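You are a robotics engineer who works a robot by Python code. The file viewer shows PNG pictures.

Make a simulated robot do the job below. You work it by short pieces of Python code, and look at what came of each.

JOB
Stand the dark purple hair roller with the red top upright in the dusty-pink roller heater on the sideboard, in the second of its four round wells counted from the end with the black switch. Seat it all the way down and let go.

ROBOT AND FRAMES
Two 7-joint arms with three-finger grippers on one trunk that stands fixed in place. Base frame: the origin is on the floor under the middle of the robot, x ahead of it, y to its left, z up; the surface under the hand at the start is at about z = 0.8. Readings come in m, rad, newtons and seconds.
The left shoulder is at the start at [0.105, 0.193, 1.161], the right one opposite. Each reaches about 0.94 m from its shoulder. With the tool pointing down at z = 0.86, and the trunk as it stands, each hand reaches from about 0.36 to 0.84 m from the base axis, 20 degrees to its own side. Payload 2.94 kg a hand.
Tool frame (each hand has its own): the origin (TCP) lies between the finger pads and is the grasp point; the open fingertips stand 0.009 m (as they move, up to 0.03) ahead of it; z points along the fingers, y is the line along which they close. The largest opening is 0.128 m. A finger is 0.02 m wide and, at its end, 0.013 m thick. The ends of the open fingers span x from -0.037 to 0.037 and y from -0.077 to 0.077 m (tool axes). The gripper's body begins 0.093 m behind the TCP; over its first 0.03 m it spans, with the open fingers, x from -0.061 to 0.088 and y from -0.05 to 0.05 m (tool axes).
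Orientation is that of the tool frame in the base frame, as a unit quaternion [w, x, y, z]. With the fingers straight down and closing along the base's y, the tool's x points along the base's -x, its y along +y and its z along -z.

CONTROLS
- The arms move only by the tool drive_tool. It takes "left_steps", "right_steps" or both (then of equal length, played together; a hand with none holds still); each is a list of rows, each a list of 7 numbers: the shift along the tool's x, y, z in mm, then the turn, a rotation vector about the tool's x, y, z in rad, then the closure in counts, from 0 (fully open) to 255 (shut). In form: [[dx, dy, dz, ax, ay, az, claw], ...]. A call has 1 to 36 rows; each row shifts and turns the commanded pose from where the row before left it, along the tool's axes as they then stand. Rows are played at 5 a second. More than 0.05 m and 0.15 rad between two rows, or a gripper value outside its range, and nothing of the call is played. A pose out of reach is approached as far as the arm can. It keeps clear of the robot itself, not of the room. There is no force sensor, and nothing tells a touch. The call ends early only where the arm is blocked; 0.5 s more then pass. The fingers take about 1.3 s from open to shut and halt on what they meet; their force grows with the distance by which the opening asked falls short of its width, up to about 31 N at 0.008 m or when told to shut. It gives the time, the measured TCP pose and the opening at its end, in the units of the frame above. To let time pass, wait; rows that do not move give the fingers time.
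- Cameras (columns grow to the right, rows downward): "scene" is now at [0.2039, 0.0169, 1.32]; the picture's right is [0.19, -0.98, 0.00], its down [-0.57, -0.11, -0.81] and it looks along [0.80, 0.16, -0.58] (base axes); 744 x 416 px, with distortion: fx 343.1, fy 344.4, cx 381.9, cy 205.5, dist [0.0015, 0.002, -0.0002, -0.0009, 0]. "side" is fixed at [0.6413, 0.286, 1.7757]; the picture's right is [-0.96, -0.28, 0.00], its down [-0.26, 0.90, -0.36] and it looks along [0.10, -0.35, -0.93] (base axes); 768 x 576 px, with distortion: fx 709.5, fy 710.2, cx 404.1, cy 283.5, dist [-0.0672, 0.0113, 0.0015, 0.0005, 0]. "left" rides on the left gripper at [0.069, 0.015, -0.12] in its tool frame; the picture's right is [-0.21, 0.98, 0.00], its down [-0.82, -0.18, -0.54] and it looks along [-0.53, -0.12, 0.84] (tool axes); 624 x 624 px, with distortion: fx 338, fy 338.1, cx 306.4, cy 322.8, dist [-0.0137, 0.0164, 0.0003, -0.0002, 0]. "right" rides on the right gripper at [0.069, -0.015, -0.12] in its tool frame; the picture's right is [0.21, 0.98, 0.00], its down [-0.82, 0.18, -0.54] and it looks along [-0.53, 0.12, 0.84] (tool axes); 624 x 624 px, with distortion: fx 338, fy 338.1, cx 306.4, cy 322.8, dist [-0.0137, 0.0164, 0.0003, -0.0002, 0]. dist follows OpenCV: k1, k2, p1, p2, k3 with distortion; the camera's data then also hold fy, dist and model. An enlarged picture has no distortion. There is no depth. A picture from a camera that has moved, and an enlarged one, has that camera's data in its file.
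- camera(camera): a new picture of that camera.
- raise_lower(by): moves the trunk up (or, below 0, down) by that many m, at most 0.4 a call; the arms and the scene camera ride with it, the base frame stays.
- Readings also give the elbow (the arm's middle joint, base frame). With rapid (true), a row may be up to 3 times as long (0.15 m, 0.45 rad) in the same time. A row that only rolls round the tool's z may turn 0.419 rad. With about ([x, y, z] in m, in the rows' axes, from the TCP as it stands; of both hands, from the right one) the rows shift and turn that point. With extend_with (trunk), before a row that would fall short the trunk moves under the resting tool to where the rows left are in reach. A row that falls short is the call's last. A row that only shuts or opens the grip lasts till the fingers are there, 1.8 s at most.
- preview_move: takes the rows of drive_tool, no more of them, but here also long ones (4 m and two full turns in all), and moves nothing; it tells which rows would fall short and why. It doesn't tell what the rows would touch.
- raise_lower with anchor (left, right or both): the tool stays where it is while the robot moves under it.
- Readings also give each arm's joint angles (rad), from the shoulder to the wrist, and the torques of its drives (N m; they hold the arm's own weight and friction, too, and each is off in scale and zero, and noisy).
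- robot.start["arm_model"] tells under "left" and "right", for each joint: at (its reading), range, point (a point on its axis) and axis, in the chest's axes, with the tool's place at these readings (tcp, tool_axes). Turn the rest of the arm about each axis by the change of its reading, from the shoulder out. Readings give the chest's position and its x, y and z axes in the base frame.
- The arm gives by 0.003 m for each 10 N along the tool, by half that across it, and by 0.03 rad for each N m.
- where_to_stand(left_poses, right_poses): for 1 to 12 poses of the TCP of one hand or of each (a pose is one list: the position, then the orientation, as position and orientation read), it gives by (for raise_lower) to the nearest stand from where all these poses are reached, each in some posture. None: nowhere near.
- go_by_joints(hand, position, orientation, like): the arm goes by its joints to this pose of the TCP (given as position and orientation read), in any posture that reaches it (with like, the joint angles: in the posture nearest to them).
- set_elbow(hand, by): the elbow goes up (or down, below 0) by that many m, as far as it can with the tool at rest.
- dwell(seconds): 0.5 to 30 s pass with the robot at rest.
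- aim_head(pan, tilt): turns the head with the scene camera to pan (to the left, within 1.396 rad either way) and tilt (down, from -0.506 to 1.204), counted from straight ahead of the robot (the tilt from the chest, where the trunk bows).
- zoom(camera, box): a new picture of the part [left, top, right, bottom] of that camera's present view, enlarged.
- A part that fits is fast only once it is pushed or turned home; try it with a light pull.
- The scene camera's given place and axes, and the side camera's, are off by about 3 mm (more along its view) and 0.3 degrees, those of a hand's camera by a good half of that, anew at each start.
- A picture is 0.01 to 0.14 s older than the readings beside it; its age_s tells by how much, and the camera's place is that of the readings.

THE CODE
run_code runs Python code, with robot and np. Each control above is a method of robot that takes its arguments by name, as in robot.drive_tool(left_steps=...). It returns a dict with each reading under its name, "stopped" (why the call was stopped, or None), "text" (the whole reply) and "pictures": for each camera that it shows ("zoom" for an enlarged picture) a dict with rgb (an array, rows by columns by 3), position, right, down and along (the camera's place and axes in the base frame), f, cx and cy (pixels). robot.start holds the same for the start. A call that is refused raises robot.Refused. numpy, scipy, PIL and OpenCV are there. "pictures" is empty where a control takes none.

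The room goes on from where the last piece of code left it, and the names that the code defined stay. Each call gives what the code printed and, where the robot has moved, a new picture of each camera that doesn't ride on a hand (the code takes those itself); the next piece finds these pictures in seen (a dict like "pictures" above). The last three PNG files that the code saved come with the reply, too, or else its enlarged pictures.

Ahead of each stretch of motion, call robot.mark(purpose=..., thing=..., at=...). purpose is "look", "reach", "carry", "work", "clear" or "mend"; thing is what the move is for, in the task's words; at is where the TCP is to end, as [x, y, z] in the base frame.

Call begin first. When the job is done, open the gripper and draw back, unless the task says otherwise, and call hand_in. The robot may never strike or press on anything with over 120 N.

Request:
begin()

```text
The code runs in /workdir/runs/start0.
time_s: 0.0
left_position: [0.4614, 0.2896, 1.0948]
left_orientation: [0.0, 0.0, 1.0, 0.0]
left_width: 0.1279
left_joint angles: [1.375, 1.595, -0.307, 2.087, 1.883, -1.95, 0.949]
left_joint torques: [12.04, 12.71, 10.19, -2.31, 0.05, 0.01, 0.06]
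left_elbow: [0.2556, 0.5252, 1.1996]
right_position: [0.5947, -0.2569, 1.1165]
right_orientation: [0.0, 0.001, 1.0, 0.0]
right_width: 0.1278
right_joint angles: [1.833, 1.314, -0.744, 1.642, -1.459, 2.011, -2.34]
right_joint torques: [22.85, 8.35, 10.51, -1.12, 0.02, 0.0, 0.09]
right_elbow: [0.3595, -0.4532, 1.2054]
trunk travel left (down, up): [-0.375, 0.172]
chest position: [0.0612, -0.0005, 1.1672]
chest axes: [[0.861, -0.0002, -0.5085], [0.0002, 1.0, 0.0], [0.5085, -0.0001, 0.861]]
head pan, tilt: [0.194, 0.62]
at 0 s; pictures: scene, side
```

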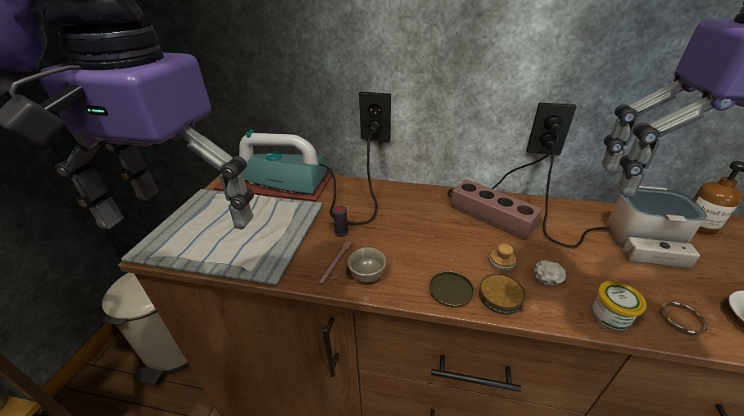

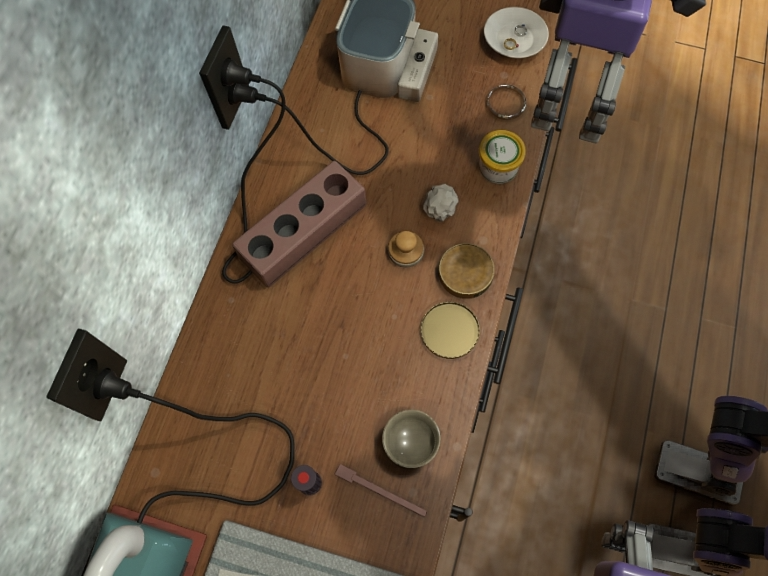

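```python
from PIL import Image
import cv2
print(robot.start.keys())
print({k:{kk:(vv if kk!='rgb' else vv.shape) for kk,vv in v.items()} for k,v in robot.start['pictures'].items()})
Z={}
def zm(name,cam,box):
    r=robot.zoom(camera=cam,box=box); p=r['pictures']['zoom']; Z[name]=p
    Image.fromarray(p['rgb']).save(name+'.png'); print(name,{k:(v if k!='rgb' else v.shape) for k,v in p.items()}); return p
zm('h_side','side',[210,145,380,305])
zm('h_scene','scene',[435,160,560,250])
zm('r_scene','scene',[305,190,375,250]);
```

```text
dict_keys(['stopped', 'text', 'time_s', 'left_position', 'left_orientation', 'left_width', 'left_joint angles', 'left_joint torques', 'left_elbow', 'right_position', 'right_orientation', 'right_width', 'right_joint angles', 'right_joint torques', 'right_elbow', 'trunk travel left (down, up)', 'chest position', 'chest axes', 'head pan, tilt', 'pictures', 'arm_model'])
{'scene': {'position': array([0.2039, 0.0169, 1.32  ]), 'right': array([ 0.1924, -0.9813,  0.    ]), 'down': array([-0.5705, -0.1119, -0.8136]), 'along': array([ 0.7984,  0.1565, -0.5814]), 'f': 343.1, 'cx': 381.9, 'cy': 205.5, 'fy': 344.4, 'dist': array([ 0.0015,  0.002 , -0.0002, -0.0009,  0.    ]), 'model': 'radial', 'age_s': 0.033, 'rgb': (416, 744, 3)}, 'right': {'position': array([ 0.525 , -0.2736,  1.2351]), 'right': array([-0.2142,  0.9768,  0.001 ]), 'down': array([0.821 , 0.1795, 0.5421]), 'along': array([ 0.5293,  0.117 , -0.8403]), 'f': 338.0, 'cx': 306.4, 'cy': 322.8, 'fy': 338.1, 'dist': array([-0.0137,  0.0164,  0.0003, -0.0002,  0.    ]), 'model': 'radial', 'age_s': 0.038, 'rgb': (624, 624, 3)}, 'left': {'position': array([0.3921, 0.3047, 1.2155]), 'right': array([0.2146, 0.9767, 0.    ]), 'down': array([ 0.8216, -0.1805,  0.5407]), 'along': array([ 0.5281, -0.116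 , -0.8412]), 'f': 338.0, 'cx': 306.4, 'cy': 322.8, 'fy': 338.1, 'dist': array([-0.0137,  0.0164,  0.0003, -0.0002,  0.    ]), 'model': 'radial', 'age_s': 0.05, 'rgb': (624, 624, 3)}, 'side': {'position': array([0.6413, 0.286 , 1.7757]), 'right': array([-0.961 , -0.2767,  0.    ]), 'down': array([-0.2582,  0.8966, -0.3599]), 'along': array([ 0.0996, -0.3458, -0.933 ]), 'f': 709.5, 'cx': 404.1, 'cy': 283.5, 'fy': 710.2, 'dist': array([-0.0672,  0.0113,  0.0015,  0.0005,  0.    ]), 'model': 'radial', 'age_s': 0.035, 'rgb': (576, 768, 3)}}
h_side {'position': array([0.6413, 0.286 , 1.7757]), 'right': array([-0.961 , -0.2767,  0.    ]), 'down': array([-0.2582,  0.8966, -0.3599]), 'along': array([ 0.0996, -0.3458, -0.933 ]), 'f': 2535.9, 'cx': 776.9, 'cy': 499.2, 'age_s': 0.035, 'rgb': (576, 768, 3)}
h_scene {'position': array([0.2039, 0.0169, 1.32  ]), 'right': array([ 0.1924, -0.9813,  0.    ]), 'down': array([-0.5705, -0.1119, -0.8136]), 'along': array([ 0.7984,  0.1565, -0.5814]), 'f': 1595.0, 'cx': -165.9, 'cy': 210.4, 'age_s': 0.033, 'rgb': (417, 744, 3)}
r_scene {'position': array([0.2039, 0.0169, 1.32  ]), 'right': array([ 0.1924, -0.9813,  0.    ]), 'down': array([-0.5705, -0.1119, -0.8136]), 'along': array([ 0.7984,  0.1565, -0.5814]), 'f': 2392.5, 'cx': 663.7, 'cy': 107.8, 'age_s': 0.033, 'rgb': (417, 744, 3)}
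at 0 s; pictures: h_side.png, h_scene.png, r_scene.png
```

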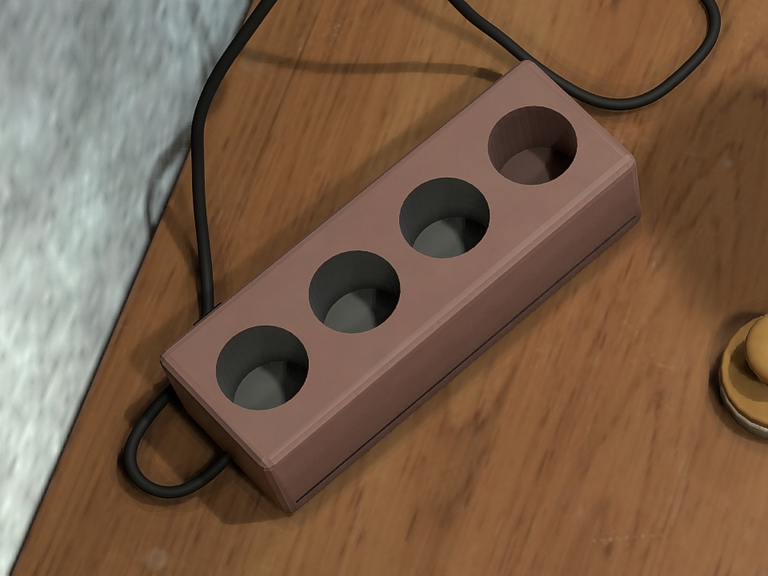

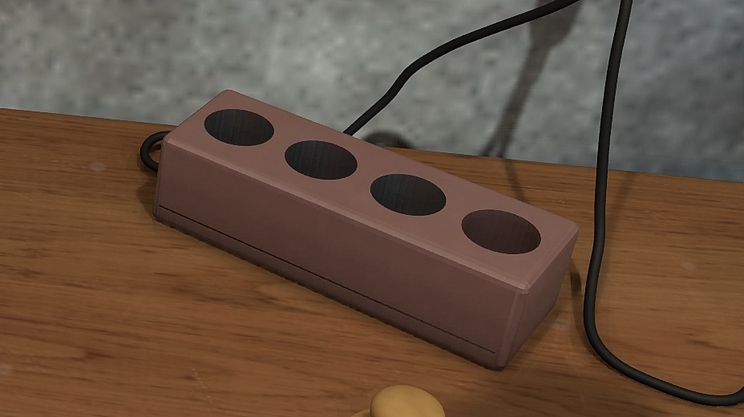

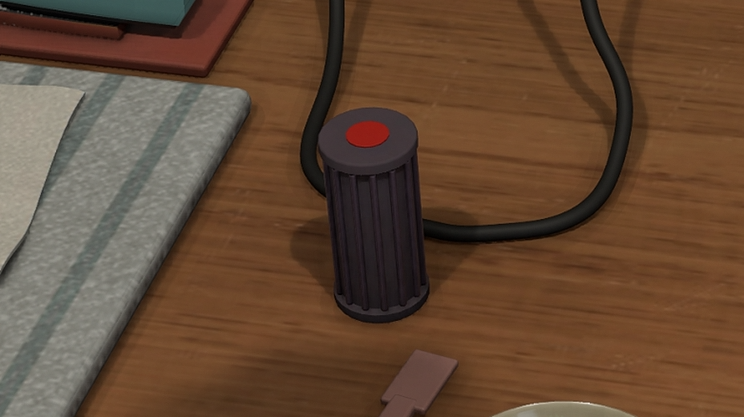

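```python
zm('sw_side','side',[225,200,295,270])
for c in ['left','right']:
    p=robot.camera(camera=c)['pictures'][c]; Z[c+'0']=p; Image.fromarray(p['rgb']).save(c+'0.png')
```

```text
sw_side {'position': array([0.6413, 0.286 , 1.7757]), 'right': array([-0.961 , -0.2767,  0.    ]), 'down': array([-0.2582,  0.8966, -0.3599]), 'along': array([ 0.0996, -0.3458, -0.933 ]), 'f': 5793.3, 'cx': 1565.6, 'cy': 686.1, 'age_s': 0.035, 'rgb': (576, 768, 3)}
at 0 s; pictures: sw_side.png, left0.png, right0.png
```

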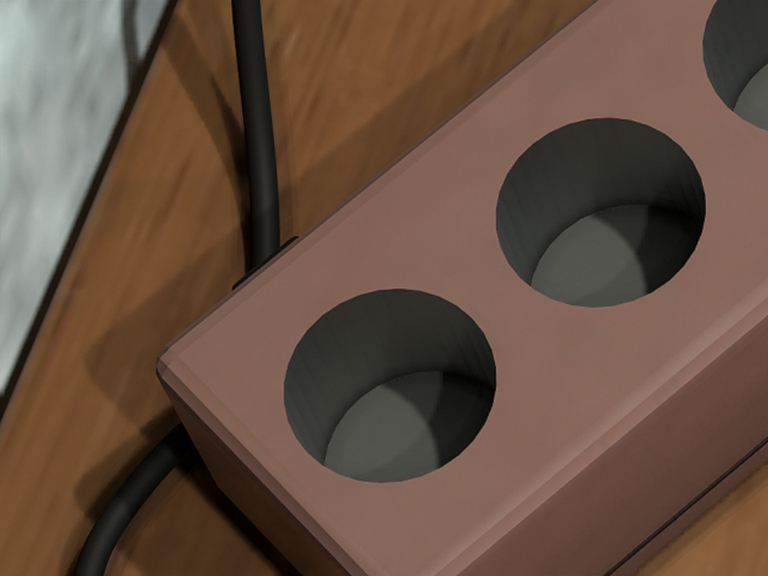

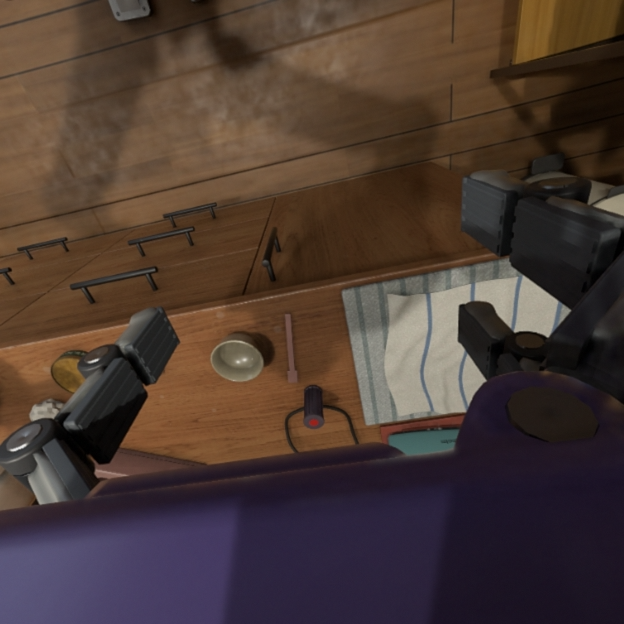

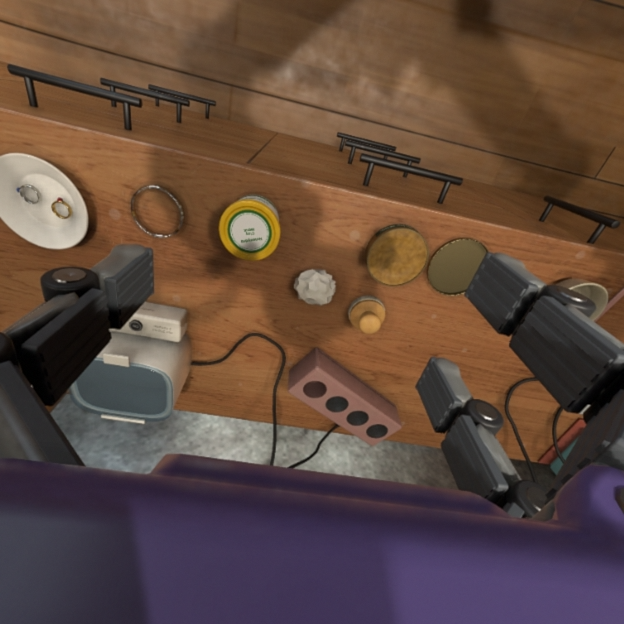

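```python
zm('r_side','side',[270,445,340,515])
zm('h_right','right',[280,335,420,455])
zm('r_left','left',[280,370,350,440]);
```

```text
r_side {'position': array([0.6413, 0.286 , 1.7757]), 'right': array([-0.961 , -0.2767,  0.    ]), 'down': array([-0.2582,  0.8966, -0.3599]), 'along': array([ 0.0996, -0.3458, -0.933 ]), 'f': 5729.2, 'cx': 1189.9, 'cy': -1307.1, 'age_s': 0.035, 'rgb': (576, 768, 3)}
h_right {'position': array([ 0.525 , -0.2736,  1.2351]), 'right': array([-0.2142,  0.9768,  0.001 ]), 'down': array([0.821 , 0.1795, 0.5421]), 'along': array([ 0.5293,  0.117 , -0.8403]), 'f': 1502.9, 'cx': 117.5, 'cy': -9.7, 'age_s': 0.038, 'rgb': (624, 624, 3)}
r_left {'position': array([0.3921, 0.3047, 1.2155]), 'right': array([0.2146, 0.9767, 0.    ]), 'down': array([ 0.8216, -0.1805,  0.5407]), 'along': array([ 0.5281, -0.116 , -0.8412]), 'f': 3005.9, 'cx': 235.2, 'cy': -419.4, 'age_s': 0.05, 'rgb': (624, 624, 3)}
at 0 s; pictures: r_side.png, h_right.png, r_left.png
```

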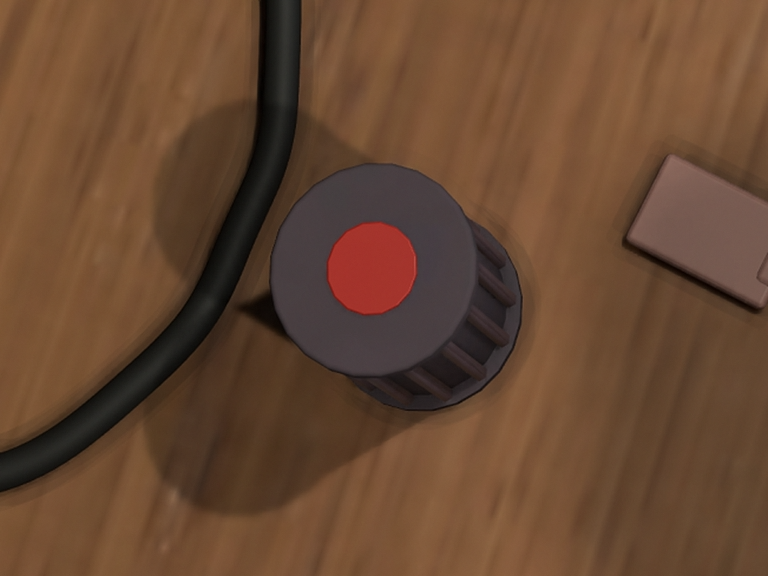

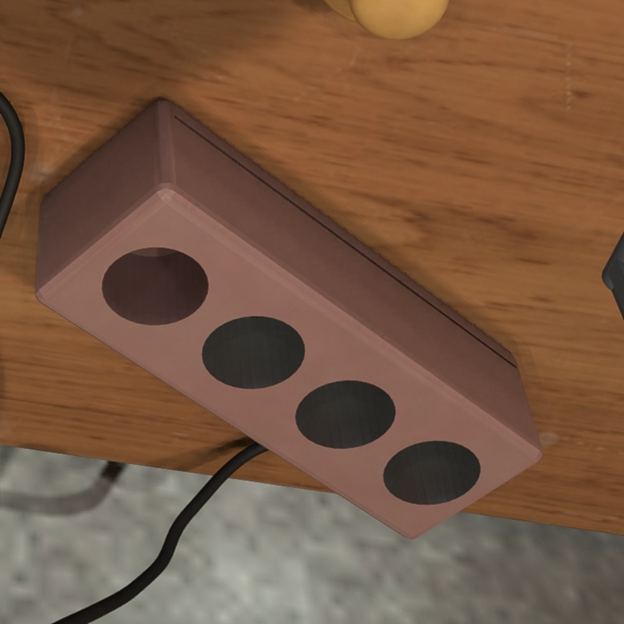

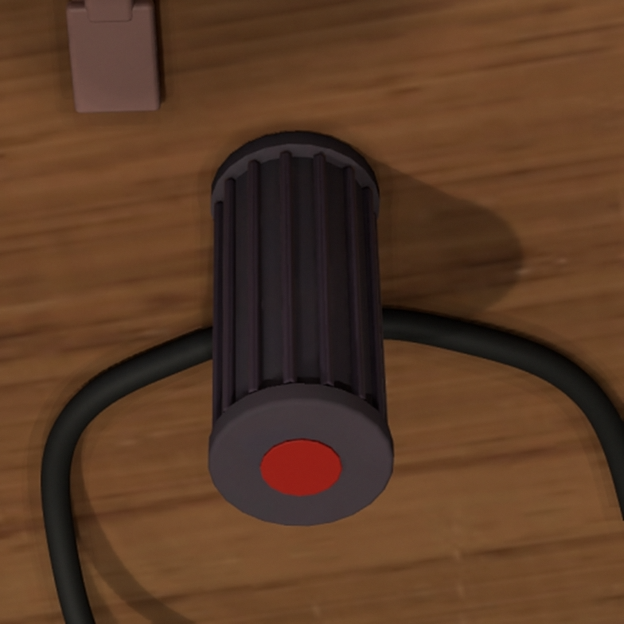

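```python
def ray(p,u,v):
    x=(u-p['cx'])/p['f']; y=(v-p['cy'])/p.get('fy',p['f'])
    if 'dist' in p and p['dist'] is not None:
        K=np.array([[p['f'],0,p['cx']],[0,p.get('fy',p['f']),p['cy']],[0,0,1]])
        x,y=cv2.undistortPoints(np.array([[[u,v]]],float),K,np.array(p['dist'],float))[0,0]
    d=p['along']+x*p['right']+y*p['down']; return np.array(p['position']),d/np.linalg.norm(d)
def tri(obs):
    A=np.zeros((3,3));b=np.zeros(3);rs=[ray(*o) for o in obs]
    for o,d in rs:
        M=np.eye(3)-np.outer(d,d);A+=M;b+=M@o
    X=np.linalg.solve(A,b)
    return X,[round(float(np.linalg.norm(np.cross(X-o,d)))*1000,1) for o,d in rs]
def onz(p,u,v,z):
    o,d=ray(p,u,v); return o+d*(z-o[2])/d[2]
def proj(p,X):
    v=np.array(X)-p['position']; x=v@p['right']/(v@p['along']); y=v@p['down']/(v@p['along'])
    if 'dist' in p:
        k1,k2,p1,p2,k3=p['dist']; r2=x*x+y*y; s=1+k1*r2+k2*r2**2
        x,y=x*s+2*p1*x*y+p2*(r2+2*x*x),y*s+p1*(r2+2*y*y)+2*p2*x*y
    return np.array([p['cx']+p['f']*x,p['cy']+p.get('fy',p['f'])*y])
np.set_printoptions(precision=4,suppress=True)
top,e=tri([(Z['r_scene'],367,134),(Z['r_side'],372,268),(Z['r_left'],301,467)]);print('top',top,e)
ws=[]
for a,b,c in zip([(262.5,367.5),(354.5,291.5),(444.5,217.5),(532.5,145)],[(239,127),(321,160),(408,194.5),(501,232)],[(432,472.5),(345.5,414),(253.5,352),(155,286)]):
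    X,e=tri([(Z['h_side'],*a),(Z['h_scene'],*b),(Z['h_right'],*c)]);print(X,e);ws.append(X)
print('roller d', np.linalg.norm(onz(Z['r_side'],271,270,top[2])-onz(Z['r_side'],476,270,top[2])),np.linalg.norm(onz(Z['r_left'],209,458,top[2])-onz(Z['r_left'],394,458,top[2])))
print('well d',np.linalg.norm(onz(Z['sw_side'],496,213,ws[1][2])-onz(Z['sw_side'],706,213,ws[1][2])))
for z in [0.79,0.8,0.81]:
    print(z,onz(Z['r_scene'],382,294,z),onz(Z['r_left'],295.5,192,z),onz(Z['r_side'],423,309,z))
print('corner bottom',tri([(Z['h_side'],641,216),(Z['h_scene'],502,370),(Z['h_right'],160,97)]))
print('corner bottom',tri([(Z['h_side'],292,514),(Z['h_scene'],155,220),(Z['h_right'],517,358)]))
```

```text
top [0.7878 0.2303 0.869 ] [3.0, 3.3, 1.5]
[ 0.9526 -0.0557  0.8561] [3.5, 3.7, 2.1]
[ 0.9286 -0.0974  0.8561] [3.5, 3.5, 2.0]
[ 0.9044 -0.1389  0.8563] [3.5, 3.5, 2.1]
[ 0.8803 -0.1805  0.8564] [3.5, 3.2, 2.0]
roller d 0.03143771590324621 0.03120978711063067
well d 0.03689317349170817
0.79 [0.8051 0.2334 0.79  ] [0.7992 0.2272 0.79  ] [0.7894 0.2328 0.79  ]
0.8 [0.7938 0.2293 0.8   ] [0.7896 0.2291 0.8   ] [0.7879 0.2333 0.8   ]
0.81 [0.7824 0.2252 0.81  ] [0.78   0.2309 0.81  ] [0.7864 0.2339 0.81  ]
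corner bottom (array([ 0.8384, -0.1871,  0.8045]), [3.9, 3.4, 2.0])
corner bottom (array([ 0.9356, -0.0167,  0.8035]), [3.6, 3.3, 0.3])
at 0 s; pictures: none, as the robot has not moved
```

```python
zm('g_side','side',[510,0,690,160])
zm('g_scene','scene',[40,50,280,250])
zm('g_scene_r','scene',[580,10,744,210]);
print(robot.start['arm_model'])
```

```text
g_side {'position': array([0.6413, 0.286 , 1.7757]), 'right': array([-0.961 , -0.2767,  0.    ]), 'down': array([-0.2582,  0.8966, -0.3599]), 'along': array([ 0.0996, -0.3458, -0.933 ]), 'f': 2459.7, 'cx': -306.9, 'cy': 1005.5, 'age_s': 0.035, 'rgb': (576, 768, 3)}
g_scene {'position': array([0.2039, 0.0169, 1.32  ]), 'right': array([ 0.1924, -0.9813,  0.    ]), 'down': array([-0.5705, -0.1119, -0.8136]), 'along': array([ 0.7984,  0.1565, -0.5814]), 'f': 718.7, 'cx': 795.9, 'cy': 324.0, 'age_s': 0.033, 'rgb': (417, 744, 3)}
g_scene_r {'position': array([0.2039, 0.0169, 1.32  ]), 'right': array([ 0.1924, -0.9813,  0.    ]), 'down': array([-0.5705, -0.1119, -0.8136]), 'along': array([ 0.7984,  0.1565, -0.5814]), 'f': 718.4, 'cx': -51.8, 'cy': 407.2, 'age_s': 0.033, 'rgb': (417, 744, 3)}
{'left': {'at': [1.37514, 1.59558, -0.3077, 2.08672, 1.88251, -1.94901, 0.94894], 'range': [[-1.15192, 2.96706], [-0.40143, 2.56563], [-2.56563, 2.56563], [0.03491, 2.51327], [-2.86234, 2.86234], [-2.00713, 2.00713], [-3.00197, 3.00197]], 'point': [[0.02, 0.1256, 0.0], [0.0412, 0.1934, 0.0166], [0.0703, 0.2955, 0.0421], [0.1529, 0.5232, 0.1272], [0.1974, 0.4622, 0.2099], [0.261, 0.2896, 0.3455], [0.289, 0.2896, 0.2981]], 'axis': [[0.0, -0.9553, -0.2955], [0.1944, -0.2899, 0.9371], [-0.2665, -0.935, -0.2339], [0.8408, -0.1069, -0.5308], [-0.2784, 0.7554, -0.5932], [-0.6998, -0.5826, -0.4133], [-0.5085, 0.0, 0.8611]], 'slides': [False,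 False, False, False, False, False, False], 'tcp': [0.382, 0.2896, 0.1405], 'tool_axes': [[-0.8611, 0.0001, -0.5085], [0.0, 1.0, 0.0001], [0.5085, 0.0, -0.8611]]}, 'right': {'at': [1.83312, 1.31406, -0.74281, 1.64235, -1.45962, 2.00992, -2.33996], 'range': [[-1.15192, 2.96706], [-0.40143, 2.56563], [-2.56563, 2.56563], [0.03491, 2.51327], [-2.86234, 2.86234], [-2.00713, 2.00713], [-3.00197, 3.00197]], 'point': [[0.02, -0.1256, 0.0], [0.0408, -0.1906, 0.0259], [0.0966, -0.2747, 0.0676], [0.2379, -0.4524, 0.1873], [0.2897, -0.4053, 0.2747], [0.3642, -0.257, 0.4317], [0.3922, -0.257, 0.3844]], 'axis': [[0.0, -0.9553, 0.2955], [0.2594, -0.2854, -0.9226], [0.5103, -0.7706, 0.3818], [-0.7794, -0.2268, 0.584], [0.3261, 0.6492, 0.6872], [-0.6181, 0.6965, -0.3646], [0.5088, 0.0009, -0.8609]], 'slides': [False, False, False, False, False, False, False], 'tcp': [0.4853, -0.2568, 0.2269], 'tool_axes': [[-0.8609, 0.0012, -0.5088], [0.0006, 1.0, 0.0014], [0.5088, 0.0009, -0.8609]]}}
at 0 s; pictures: g_side.png, g_scene.png, g_scene_r.png
```

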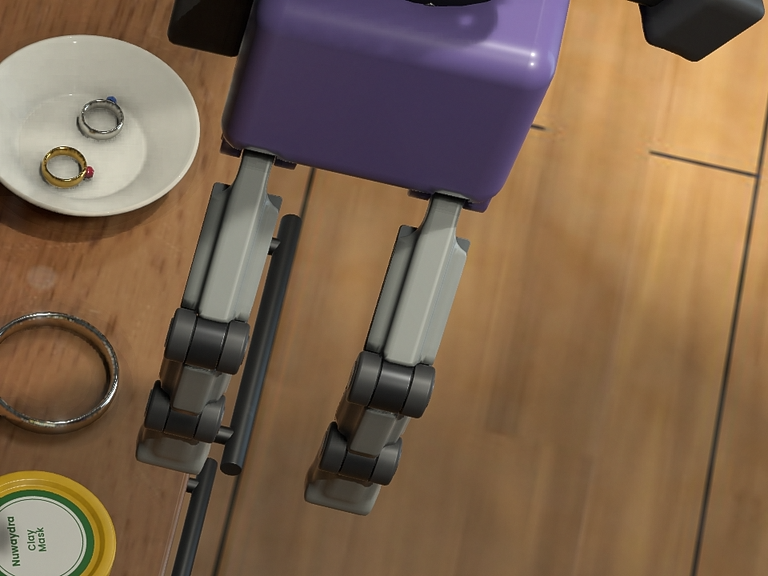

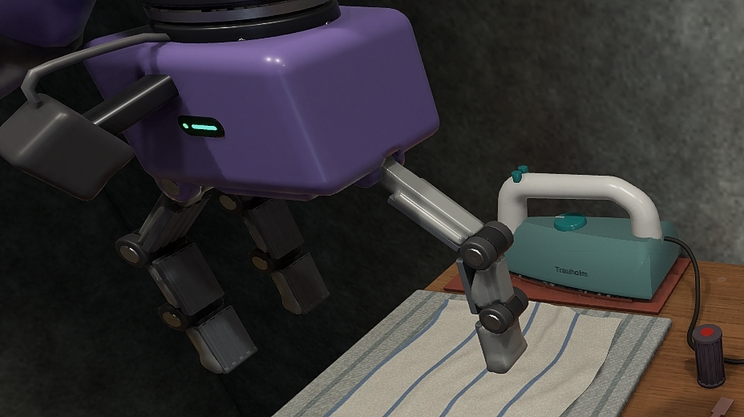

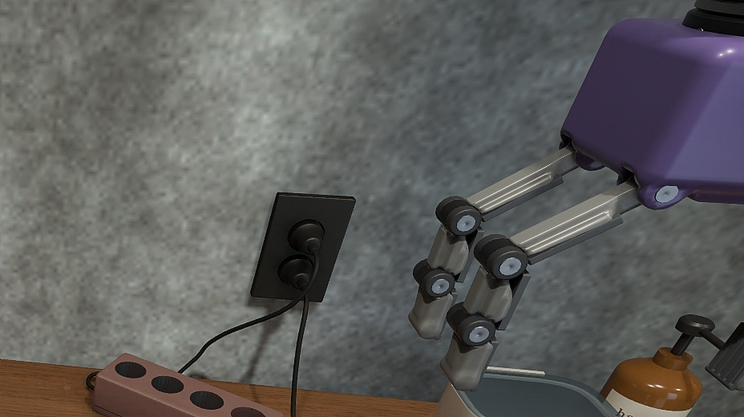

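```python
from scipy.spatial.transform import Rotation as Rot
S=robot.start['pictures']
print('back edge',onz(Z['h_side'],10,570,0.803),onz(Z['h_side'],245,20,0.803),onz(Z['h_scene'],0,108,0.803),onz(Z['h_scene'],740,180,0.803))
# well depth
p=Z['sw_side']; c=onz(p,601,212,0.856)
im=p['rgb'].copy()
th=np.linspace(0,2*np.pi,60)
for d,col in [(0,(255,255,0)),(0.03,(255,0,0)),(0.04,(0,255,0)),(0.045,(0,128,255))]:
    for t in th:
        u=proj(p,c+[0.0184*np.cos(t),0.0184*np.sin(t),-d]); cv2.circle(im,(int(round(u[0])),int(round(u[1]))),1,col,-1)
Image.fromarray(im).save('depth.png')
def q_of(R):
    x,y,z,w=Rot.from_matrix(R).as_quat(); return [w,x,y,z]
def R_of(q): return Rot.from_quat([q[1],q[2],q[3],q[0]]).as_matrix()
R0=np.diag([-1.,1,-1])
def Rt(yaw,tilt): # tilt: fingers lean forward
    return Rot.from_euler('z',yaw,degrees=True).as_matrix()@Rot.from_euler('y',-tilt,degrees=True).as_matrix()@R0
for hand in ['left','right']:
  for tilt in [0,20,45,70]:
    y1,y2=(0,-20) if hand=='left' else (30,10)
    poses=[[0.788,0.23,0.86]+q_of(Rt(y1,tilt)),[0.788,0.23,0.95]+q_of(Rt(y1,tilt)),[0.929,-0.097,0.94]+q_of(Rt(y2,tilt)),[0.929,-0.097,0.87]+q_of(Rt(y2,tilt))]
    r=robot.where_to_stand(**{hand+'_poses':poses}); print(hand,tilt,r['text'])
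```

```text
back edge [1.0364 0.0415 0.803 ] [ 1.0348 -0.2281  0.803 ] [1.0393 0.0771 0.803 ] [ 1.0431 -0.3474  0.803 ]
left 0 by: None
left 20 by: None
left 45 by: None
left 70 by: -0.3
right 0 by: None
right 20 by: None
right 45 by: -0.2
right 70 by: -0.2
at 0 s; pictures: scene, side, depth.png
```

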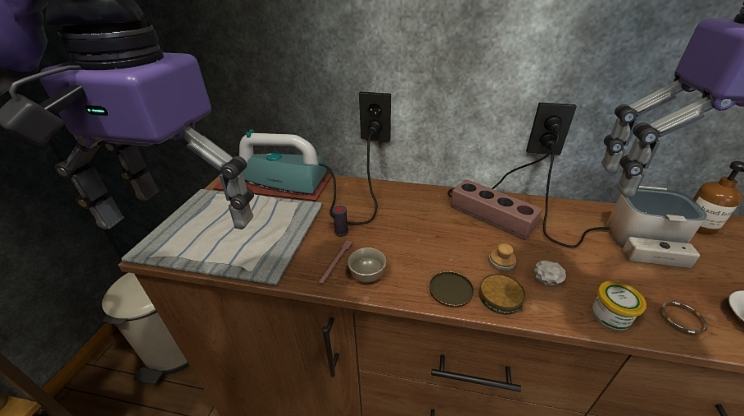

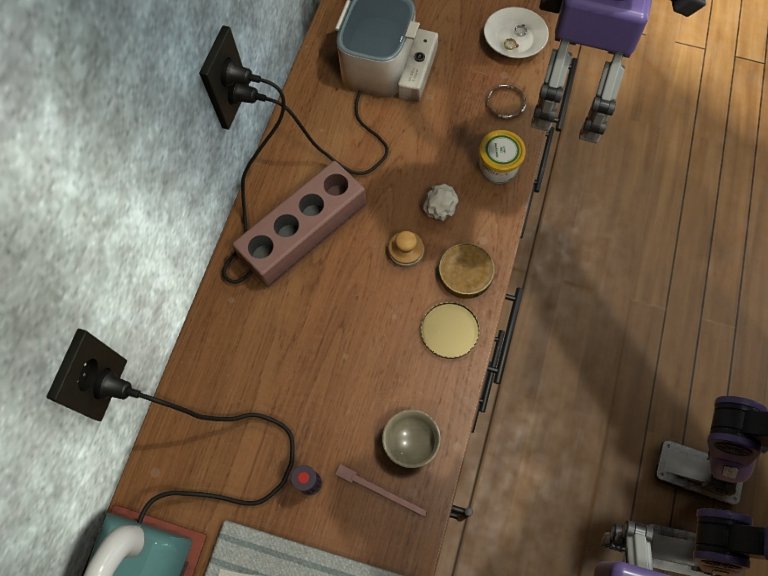

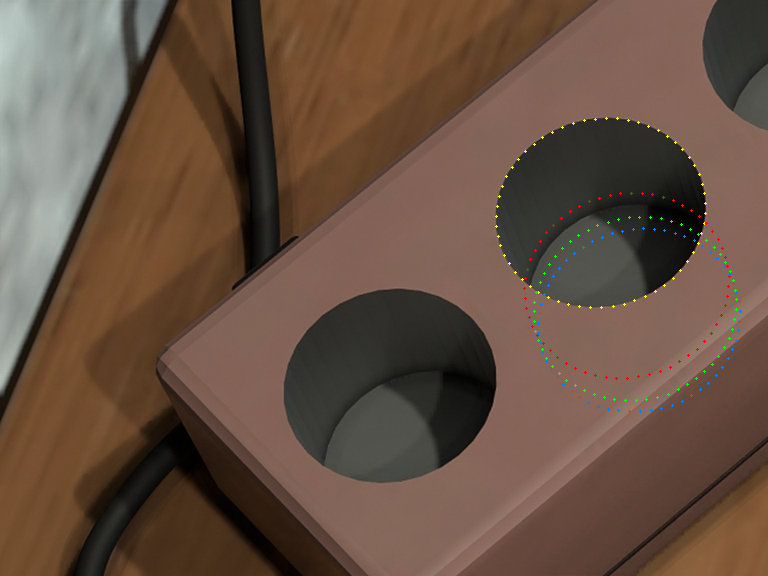

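```python
for hand in ['left','right']:
  for tilt in [0,15,30,40,50,60]:
    y1,y2=(3,-20) if hand=='left' else (32,7)
    a=robot.where_to_stand(**{hand+'_poses':[[0.788,0.23,0.855]+q_of(Rt(y1,tilt)),[0.788,0.23,0.92]+q_of(Rt(y1,tilt))]})
    b=robot.where_to_stand(**{hand+'_poses':[[0.929,-0.097,0.92]+q_of(Rt(y2,tilt)),[0.929,-0.097,0.87]+q_of(Rt(y2,tilt))]})
    print(hand,tilt,a['text'],'|',b['text'])
```

```text
left 0 by: None | by: None
left 15 by: -0.2 | by: None
left 30 by: -0.1 | by: None
left 40 by: 0.0 | by: None
left 50 by: 0.0 | by: -0.2
left 60 by: 0.0 | by: -0.3
right 0 by: None | by: None
right 15 by: None | by: None
right 30 by: -0.2 | by: None
right 40 by: -0.2 | by: -0.2
right 50 by: -0.2 | by: -0.3
right 60 by: -0.2 | by: -0.3
at 0 s; pictures: scene, side
```

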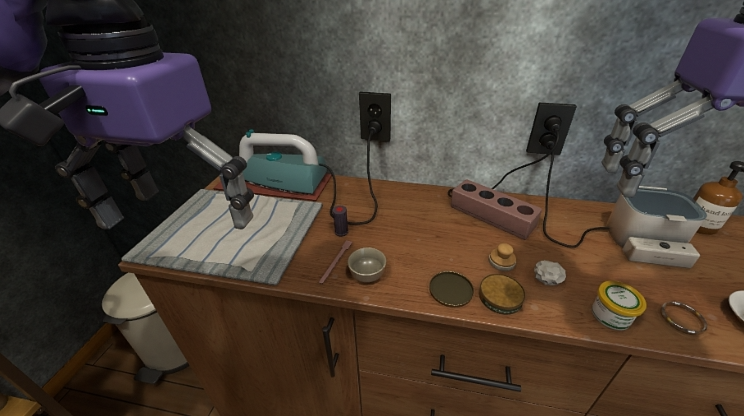

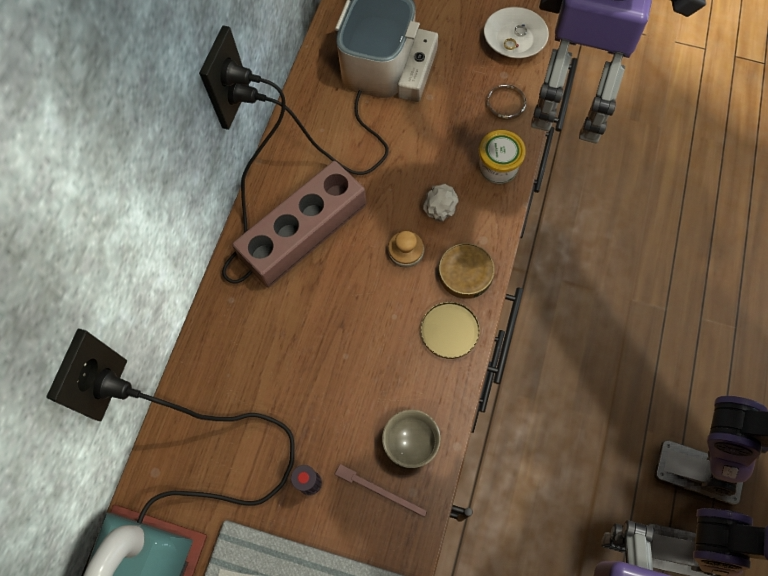

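```python
zm('f_pair','right',[400,230,624,530])
zm('f_thumb','right',[0,220,200,420])
zm('f_pairL','left',[430,140,624,400]);
```

```text
f_pair {'position': array([ 0.525 , -0.2736,  1.2351]), 'right': array([-0.2142,  0.9768,  0.001 ]), 'down': array([0.821 , 0.1795, 0.5421]), 'along': array([ 0.5293,  0.117 , -0.8403]), 'f': 701.4, 'cx': -50.7, 'cy': 193.1, 'age_s': 0.038, 'rgb': (624, 624, 3)}
f_thumb {'position': array([ 0.525 , -0.2736,  1.2351]), 'right': array([-0.2142,  0.9768,  0.001 ]), 'down': array([0.821 , 0.1795, 0.5421]), 'along': array([ 0.5293,  0.117 , -0.8403]), 'f': 1052.1, 'cx': 954.4, 'cy': 320.8, 'age_s': 0.038, 'rgb': (624, 624, 3)}
f_pairL {'position': array([0.3921, 0.3047, 1.2155]), 'right': array([0.2146, 0.9767, 0.    ]), 'down': array([ 0.8216, -0.1805,  0.5407]), 'along': array([ 0.5281, -0.116 , -0.8412]), 'f': 808.8, 'cx': -154.1, 'cy': 438.7, 'age_s': 0.05, 'rgb': (624, 624, 3)}
at 0 s; pictures: f_pair.png, f_thumb.png, f_pairL.png
```

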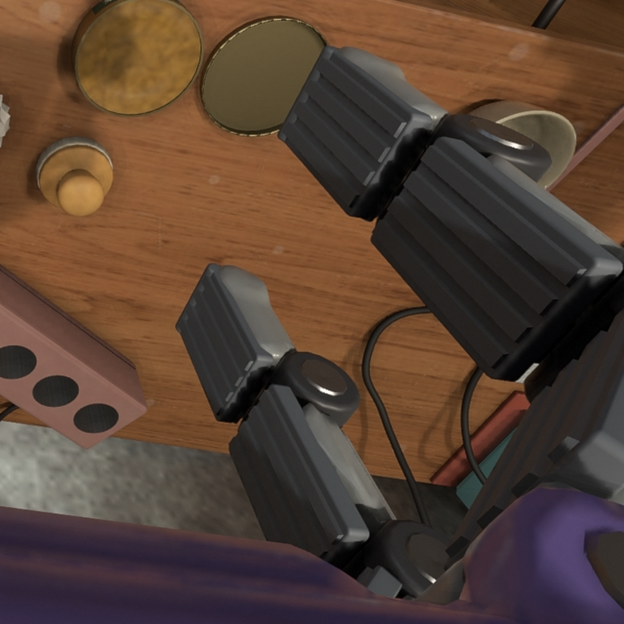

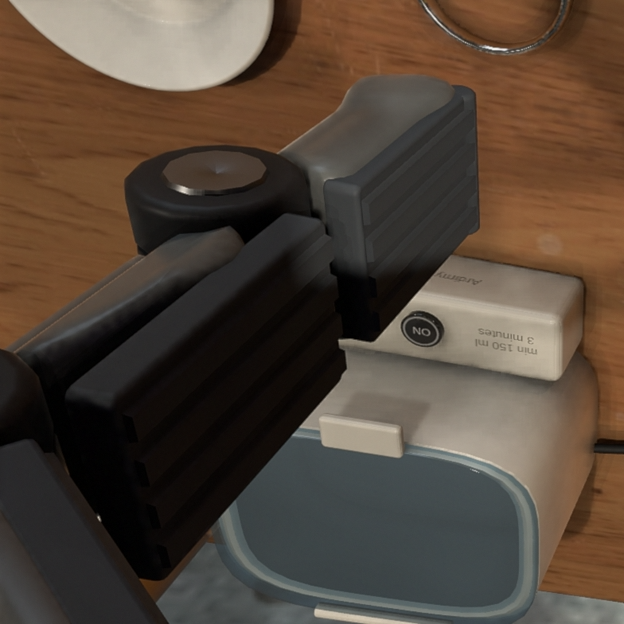

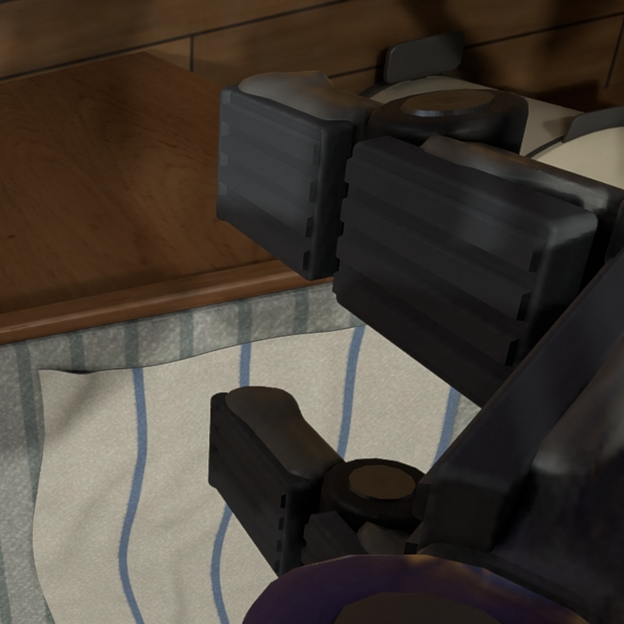

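```python
st=robot.start
def tool_pt(hand,p,u,v,y):
    R=R_of(st[hand+'_orientation']);P=np.array(st[hand+'_position'])
    o,d=ray(p,u,v); o=R.T@(o-P); d=R.T@d
    return (o+d*(y-o[1])/d[1])*1000
print('pair near distal',[tool_pt('right',Z['f_pair'],*uv,0.064) for uv in [(327,46),(278,135),(352,215),(412,122)]])
print('pair near mid',[tool_pt('right',Z['f_pair'],*uv,0.064) for uv in [(437,140),(372,238),(495,378),(590,272)]])
print('pair far distal',[tool_pt('right',Z['f_pair'],*uv,0.064) for uv in [(209,265),(176,326),(218,420),(260,356)]])
print('pair far mid',[tool_pt('right',Z['f_pair'],*uv,0.064) for uv in [(273,385),(230,446),(345,540)]])
print('thumb',[tool_pt('right',Z['f_thumb'],*uv,-0.064) for uv in [(477,92),(480,228),(377,340),(362,190)]])
print('thumb mid',[tool_pt('right',Z['f_thumb'],*uv,-0.064) for uv in [(325,222),(346,372),(165,578),(125,400)]])
print('L near',[tool_pt('left',Z['f_pairL'],*uv,0.064) for uv in [(221,90),(217,218),(305,277),(320,125)]])
print('L far',[tool_pt('left',Z['f_pairL'],*uv,0.064) for uv in [(211,398),(209,484),(277,570),(282,495)]])
```

```text
pair near distal [array([37.5676, 64.    ,  8.6229]), array([17.7853, 64.    ,  8.9771]), array([ 18.7983,  64.    , -21.3969]), array([ 36.7036,  64.    , -21.3704])]
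pair near mid [array([ 36.9853,  64.    , -27.7071]), array([ 18.8557,  64.    , -27.9741]), array([ 19.2443,  64.    , -57.749 ]), array([ 36.4043,  64.    , -57.5252])]
pair far distal [array([-16.8558,  64.    ,   8.6885]), array([-36.5226,  64.    ,   8.7623]), array([-34.8123,  64.    , -21.0474]), array([-15.4393,  64.    , -21.2114])]
pair far mid [array([-15.8299,  64.    , -28.1752]), array([-34.3131,  64.    , -27.8586]), array([-16.9838,  64.    , -57.6755])]
thumb [array([ 11.5934, -64.    ,   5.4775]), array([ -7.6134, -64.    ,   5.3174]), array([ -5.7346, -64.    , -24.0504]), array([ 12.6912, -64.    , -24.2977])]
thumb mid [array([ 12.9123, -64.    , -31.5318]), array([ -5.1034, -64.    , -30.8476]), array([ -4.0937, -64.    , -60.0024]), array([ 13.3964, -64.    , -59.4442])]
L near [array([37.0675, 64.    ,  5.9528]), array([17.7099, 64.    ,  6.0716]), array([ 19.2496,  64.    , -22.8674]), array([ 38.1664,  64.    , -23.0988])]
L far [array([-16.1539,  64.    ,   6.4509]), array([-35.6581,  64.    ,   6.2462]), array([-31.7941,  64.    , -22.5297]), array([-16.8138,  64.    , -21.9873])]
at 0 s; pictures: none, as the robot has not moved
```

```python
Rz180=np.diag([-1.,-1,1])
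def Rc(yaw,tilt): return Rt(yaw,tilt)@Rz180   # camera on top
def hd(yaw): return np.array([np.cos(np.radians(yaw)),np.sin(np.radians(yaw)),0])
for hand in ['left','right']:
  for tilt in [45,50,55,60]:
    y1,y2=(3,-20) if hand=='left' else (32,7)
    A=np.array([0.788,0.23,0.864])-0.015*hd(y1);B=np.array([0.929,-0.097,0.935])-0.015*hd(y2)
    out=[]
    for Rf in (Rc,Rt):
        b=robot.where_to_stand(**{hand+'_poses':[list(A)+q_of(Rf(y1,tilt)),list(B)+q_of(Rf(y2,tilt)),list(B-[0,0,0.04])+q_of(Rf(y2,tilt))]})
        out.append(b['text'])
    print(hand,tilt,out)
def rows_to(P0,R0_,P1,R1,n,c0,c1=None):
    c1=c0 if c1 is None else c1
    rv=Rot.from_matrix(R0_.T@R1).as_rotvec(); rows=[];R=R0_.copy()
    for i in range(n):
        d=R.T@(np.array(P1)-P0)/n*1000
        rows.append(list(d)+list(rv/n)+[c0+(c1-c0)*(i+1)/n]); R=R@Rot.from_rotvec(rv/n).as_matrix()
    return [[float(x) for x in r] for r in rows]
for hand,y1 in [('left',3),('right',32)]:
    P=np.array(st[hand+'_position']);R=R_of(st[hand+'_orientation'])
    r=robot.preview_move(**{hand+'_steps':rows_to(P,R,[0.72,0.23,0.93],Rc(y1,50),24,0)});print(hand,r['text'])
```

```text
left 45 ['by: -0.2', 'by: -0.2']
left 50 ['by: -0.2', 'by: -0.2']
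left 55 ['by: -0.2', 'by: -0.2']
left 60 ['by: -0.2', 'by: -0.2']
right 45 ['by: -0.2', 'by: -0.2']
right 50 ['by: -0.2', 'by: -0.2']
right 55 ['by: -0.2', 'by: -0.2']
right 60 ['by: -0.2', 'by: -0.2']
left every row is in reach
right every row is in reach
at 0 s; pictures: scene, side
```

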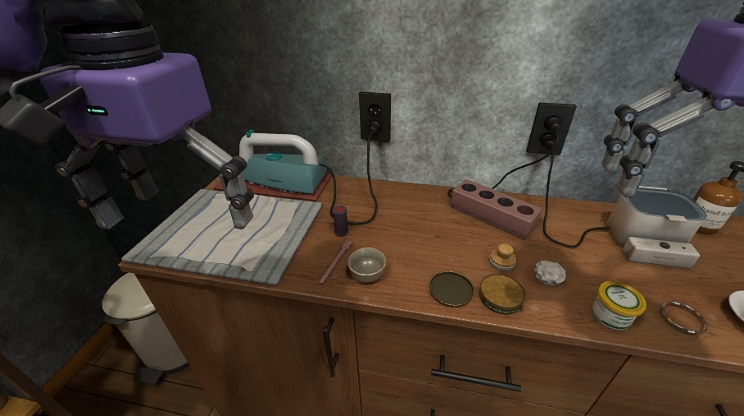

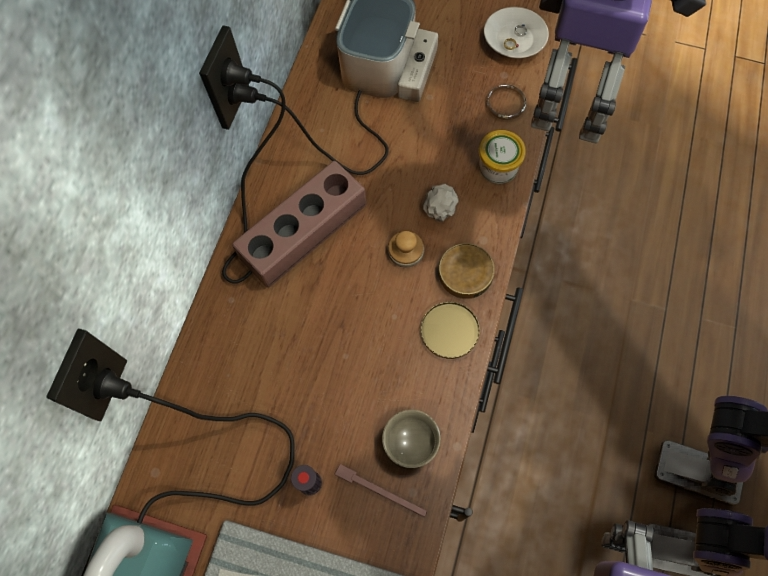

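```python
for tilt in [45,50]:
  for ext in [-0.015,0,0.015,0.03,0.045]:
    B=np.array([0.929,-0.097,0.935])+ext*hd(-20)
    b=robot.where_to_stand(left_poses=[list(B)+q_of(Rt(-20,tilt)),list(B-[0,0,0.06])+q_of(Rt(-20,tilt))]);print(tilt,ext,b['text'])
print('bowl rim',tri([(S['scene'],367,261),(S['side'],411,438),(S['left'],237,360)]))
print('knob',tri([(S['scene'],505,249),(S['side'],405,240),(S['right'],369,324)]))
print('tub',tri([(S['scene'],621,296),(S['side'],502,149),(S['right'],249,232)]))
print('front edge',onz(S['side'],480,400,0.803),onz(S['side'],440,560,0.803))
```

```text
45 -0.015 by: -0.2
45 0 by: None
45 0.015 by: None
45 0.03 by: None
45 0.045 by: None
50 -0.015 by: -0.2
50 0 by: -0.2
50 0.015 by: None
50 0.03 by: None
50 0.045 by: None
bowl rim (array([0.6732, 0.1414, 0.837 ]), [3.6, 2.5, 2.4])
knob (array([ 0.76  , -0.1298,  0.8378]), [3.0, 2.8, 2.3])
tub (array([ 0.6589, -0.3086,  0.8543]), [2.3, 3.0, 2.7])
front edge [0.5964 0.0623 0.803 ] [0.5953 0.2789 0.803 ]
at 0 s; pictures: scene, side
```

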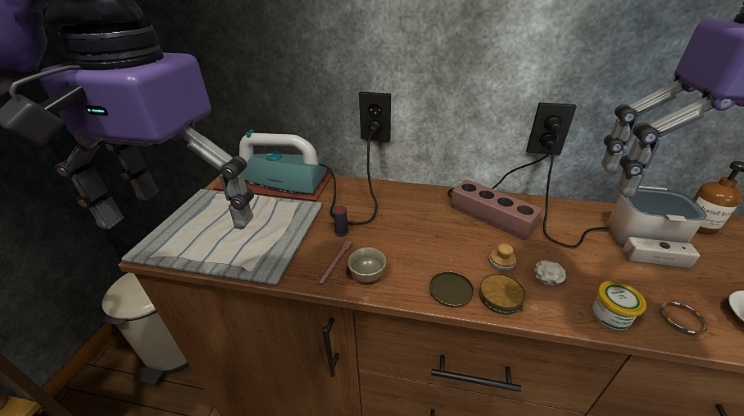

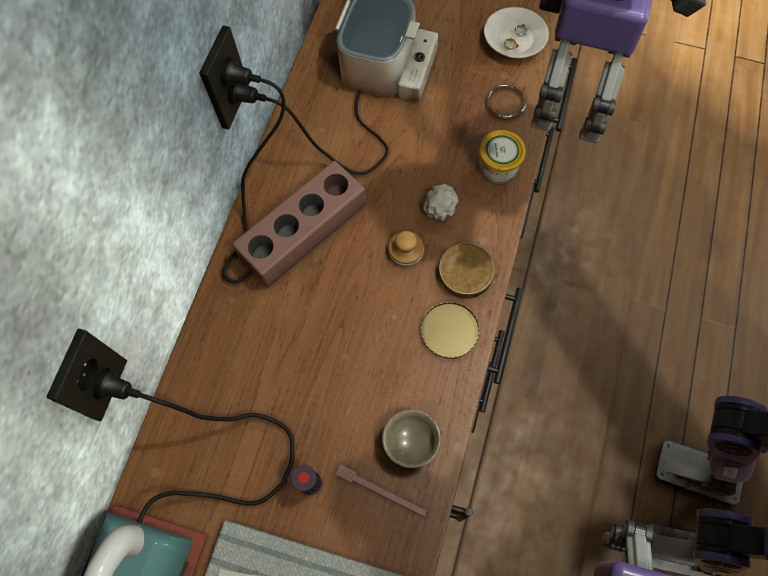

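```python
robot.mark(purpose='reach',thing='dark purple hair roller with the red top',at=[0.773,0.23,0.864])
r=robot.raise_lower(by=-0.2);print(r['text'])
def pose(r): return np.array(r['left_position']),R_of(r['left_orientation'])
def path_rows(P,R,wps):
    # wps: list of (P,R,claw) absolute, one per row
    rows=[]
    for P1,R1,c in wps:
        rows.append([float(x) for x in list(R.T@(np.array(P1)-P)*1000)+list(Rot.from_matrix(R.T@R1).as_rotvec())+[c]]);P,R=np.array(P1),R1
    return rows
def seg(P0,R0_,P1,R1,n,c0,c1=None,ease=True):
    c1=c0 if c1 is None else c1
    rv=Rot.from_matrix(R0_.T@R1).as_rotvec();out=[]
    for i in range(1,n+1):
        s=i/n
        if ease: s=0.5*s+0.5*(3*s*s-2*s**3)
        out.append((P0+(np.array(P1)-P0)*s,R0_@Rot.from_rotvec(rv*s).as_matrix(),round(c0+(c1-c0)*i/n)))
    return out
P,R=pose(r)
T=55
pre=np.array([0.722,0.231,0.893])
w=seg(P,R,pre,Rt(0,T),10,0,130)
w2=seg(pre,Rt(0,T),[0.773,0.23,0.864],Rt(0,T),3,130)+seg(np.array([0.773,0.23,0.864]),Rt(0,T),[0.773,0.23,0.935],Rt(0,T),3,130)
B=np.array([0.929,-0.097,0.935])-0.005*hd(-20)
w2+=seg(np.array([0.773,0.23,0.935]),Rt(0,T),B,Rt(-20,T),10,130)+seg(B,Rt(-20,T),B-[0,0,0.065],Rt(-20,T),3,130)
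print(robot.preview_move(left_steps=path_rows(P,R,w+w2))['text'])
```

```text
time_s: 3.0
left_position: [0.4619, 0.2898, 0.8955]
left_orientation: [0.001, 0.001, 1.0, 0.001]
left_width: 0.1279
left_joint angles: [1.246, 1.845, -0.054, 2.199, 2.007, -1.801, 0.937]
left_joint torques: [8.5, 15.15, 9.45, -3.79, -0.03, 0.08, 0.02]
left_elbow: [0.2455, 0.5334, 1.0435]
right_position: [0.5934, -0.2567, 0.9164]
right_orientation: [0.0, 0.001, 1.0, 0.0]
right_width: 0.1278
right_joint angles: [1.965, 1.443, -0.693, 1.805, -1.382, 2.012, -2.246]
right_joint torques: [19.35, 7.94, 9.87, -1.34, -0.06, -0.12, -0.02]
right_elbow: [0.3807, -0.4729, 1.0035]
trunk travel left (down, up): [-0.175, 0.372]
chest position: [0.1029, 0.0003, 0.9733]
chest axes: [[0.754, 0.0, -0.6569], [0.0, 1.0, 0.0], [0.6569, 0.0, 0.754]]
head pan, tilt: [0.194, 0.62]
every row is in reach
at 3 s; pictures: scene, side
```

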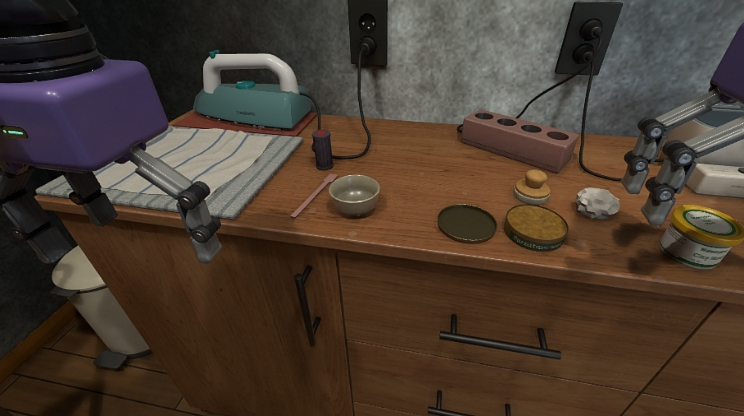

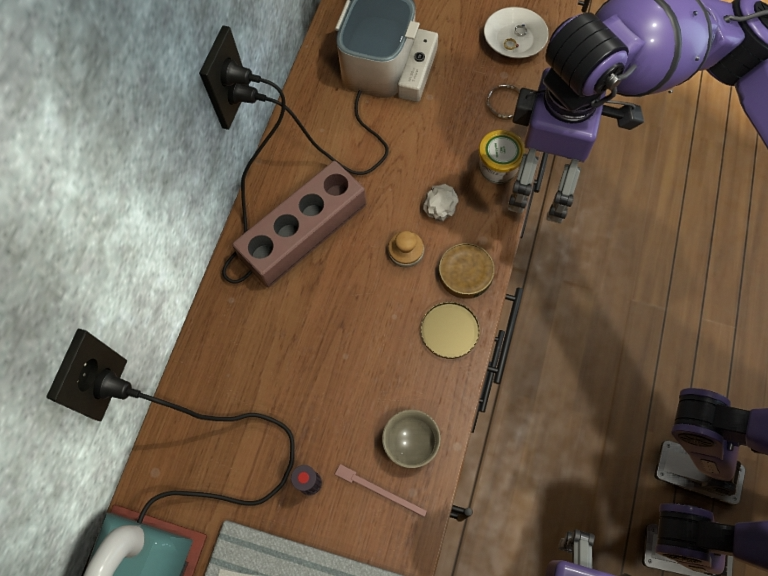

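```python
zm('h_scene2','scene',[445,95,595,185]); zm('r_scene2','scene',[295,120,355,180])
r=robot.drive_tool(left_steps=path_rows(P,R,w));print(r['text'])
def cam(name,c='left'):
    p=robot.camera(camera=c)['pictures'][c]; Z[name]=p; Image.fromarray(p['rgb']).save(name+'.png'); return p
cam('pre_left')
zm('pre_side','side',[270,400,470,560]);
```

```text
h_scene2 {'position': array([0.2616, 0.0169, 1.1136]), 'right': array([ 0.1926, -0.9813,  0.    ]), 'down': array([-0.5704, -0.112 , -0.8137]), 'along': array([ 0.7985,  0.1567, -0.5813]), 'f': 1595.0, 'cx': -270.6, 'cy': 511.6, 'age_s': 0.037, 'rgb': (417, 744, 3)}
r_scene2 {'position': array([0.2616, 0.0169, 1.1136]), 'right': array([ 0.1926, -0.9813,  0.    ]), 'down': array([-0.5704, -0.112 , -0.8137]), 'along': array([ 0.7985,  0.1567, -0.5813]), 'f': 2392.5, 'cx': 768.3, 'cy': 593.8, 'age_s': 0.037, 'rgb': (417, 744, 3)}
time_s: 5.4
left_position: [0.7226, 0.2327, 0.8921]
left_orientation: [0.459, -0.003, 0.888, 0.001]
left_width: 0.0632
left_joint angles: [1.449, 1.377, -0.377, 2.149, 0.796, -1.412, 0.998]
left_joint torques: [14.75, 13.85, 11.94, 0.99, -1.25, 1.04, -0.03]
left_elbow: [0.3522, 0.4918, 0.9119]
right_position: [0.5945, -0.2572, 0.915]
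right_orientation: [-0.001, 0.0, 1.0, 0.0]
right_width: 0.1278
right_joint angles: [1.963, 1.442, -0.693, 1.805, -1.382, 2.012, -2.246]
right_joint torques: [20.09, 8.37, 10.3, -1.77, 0.09, -0.01, 0.03]
right_elbow: [0.3812, -0.4701, 1.0047]
left joints allow a turn about the tool's z of: [4.189, -3.84]
trunk travel left (down, up): [-0.175, 0.372]
chest position: [0.1033, 0.0003, 0.9732]
chest axes: [[0.7537, 0.0001, -0.6572], [-0.0001, 1.0, 0.0], [0.6572, 0.0, 0.7537]]
head pan, tilt: [0.194, 0.621]
pre_side {'position': array([0.6413, 0.286 , 1.7757]), 'right': array([-0.961 , -0.2767,  0.    ]), 'down': array([-0.2582,  0.8966, -0.3599]), 'along': array([ 0.0996, -0.3458, -0.933 ]), 'f': 2511.4, 'cx': 506.5, 'cy': -412.7, 'age_s': 0.056, 'rgb': (576, 768, 3)}
at 5 s; pictures: scene, side, r_scene2.png, pre_left.png, pre_side.png
```

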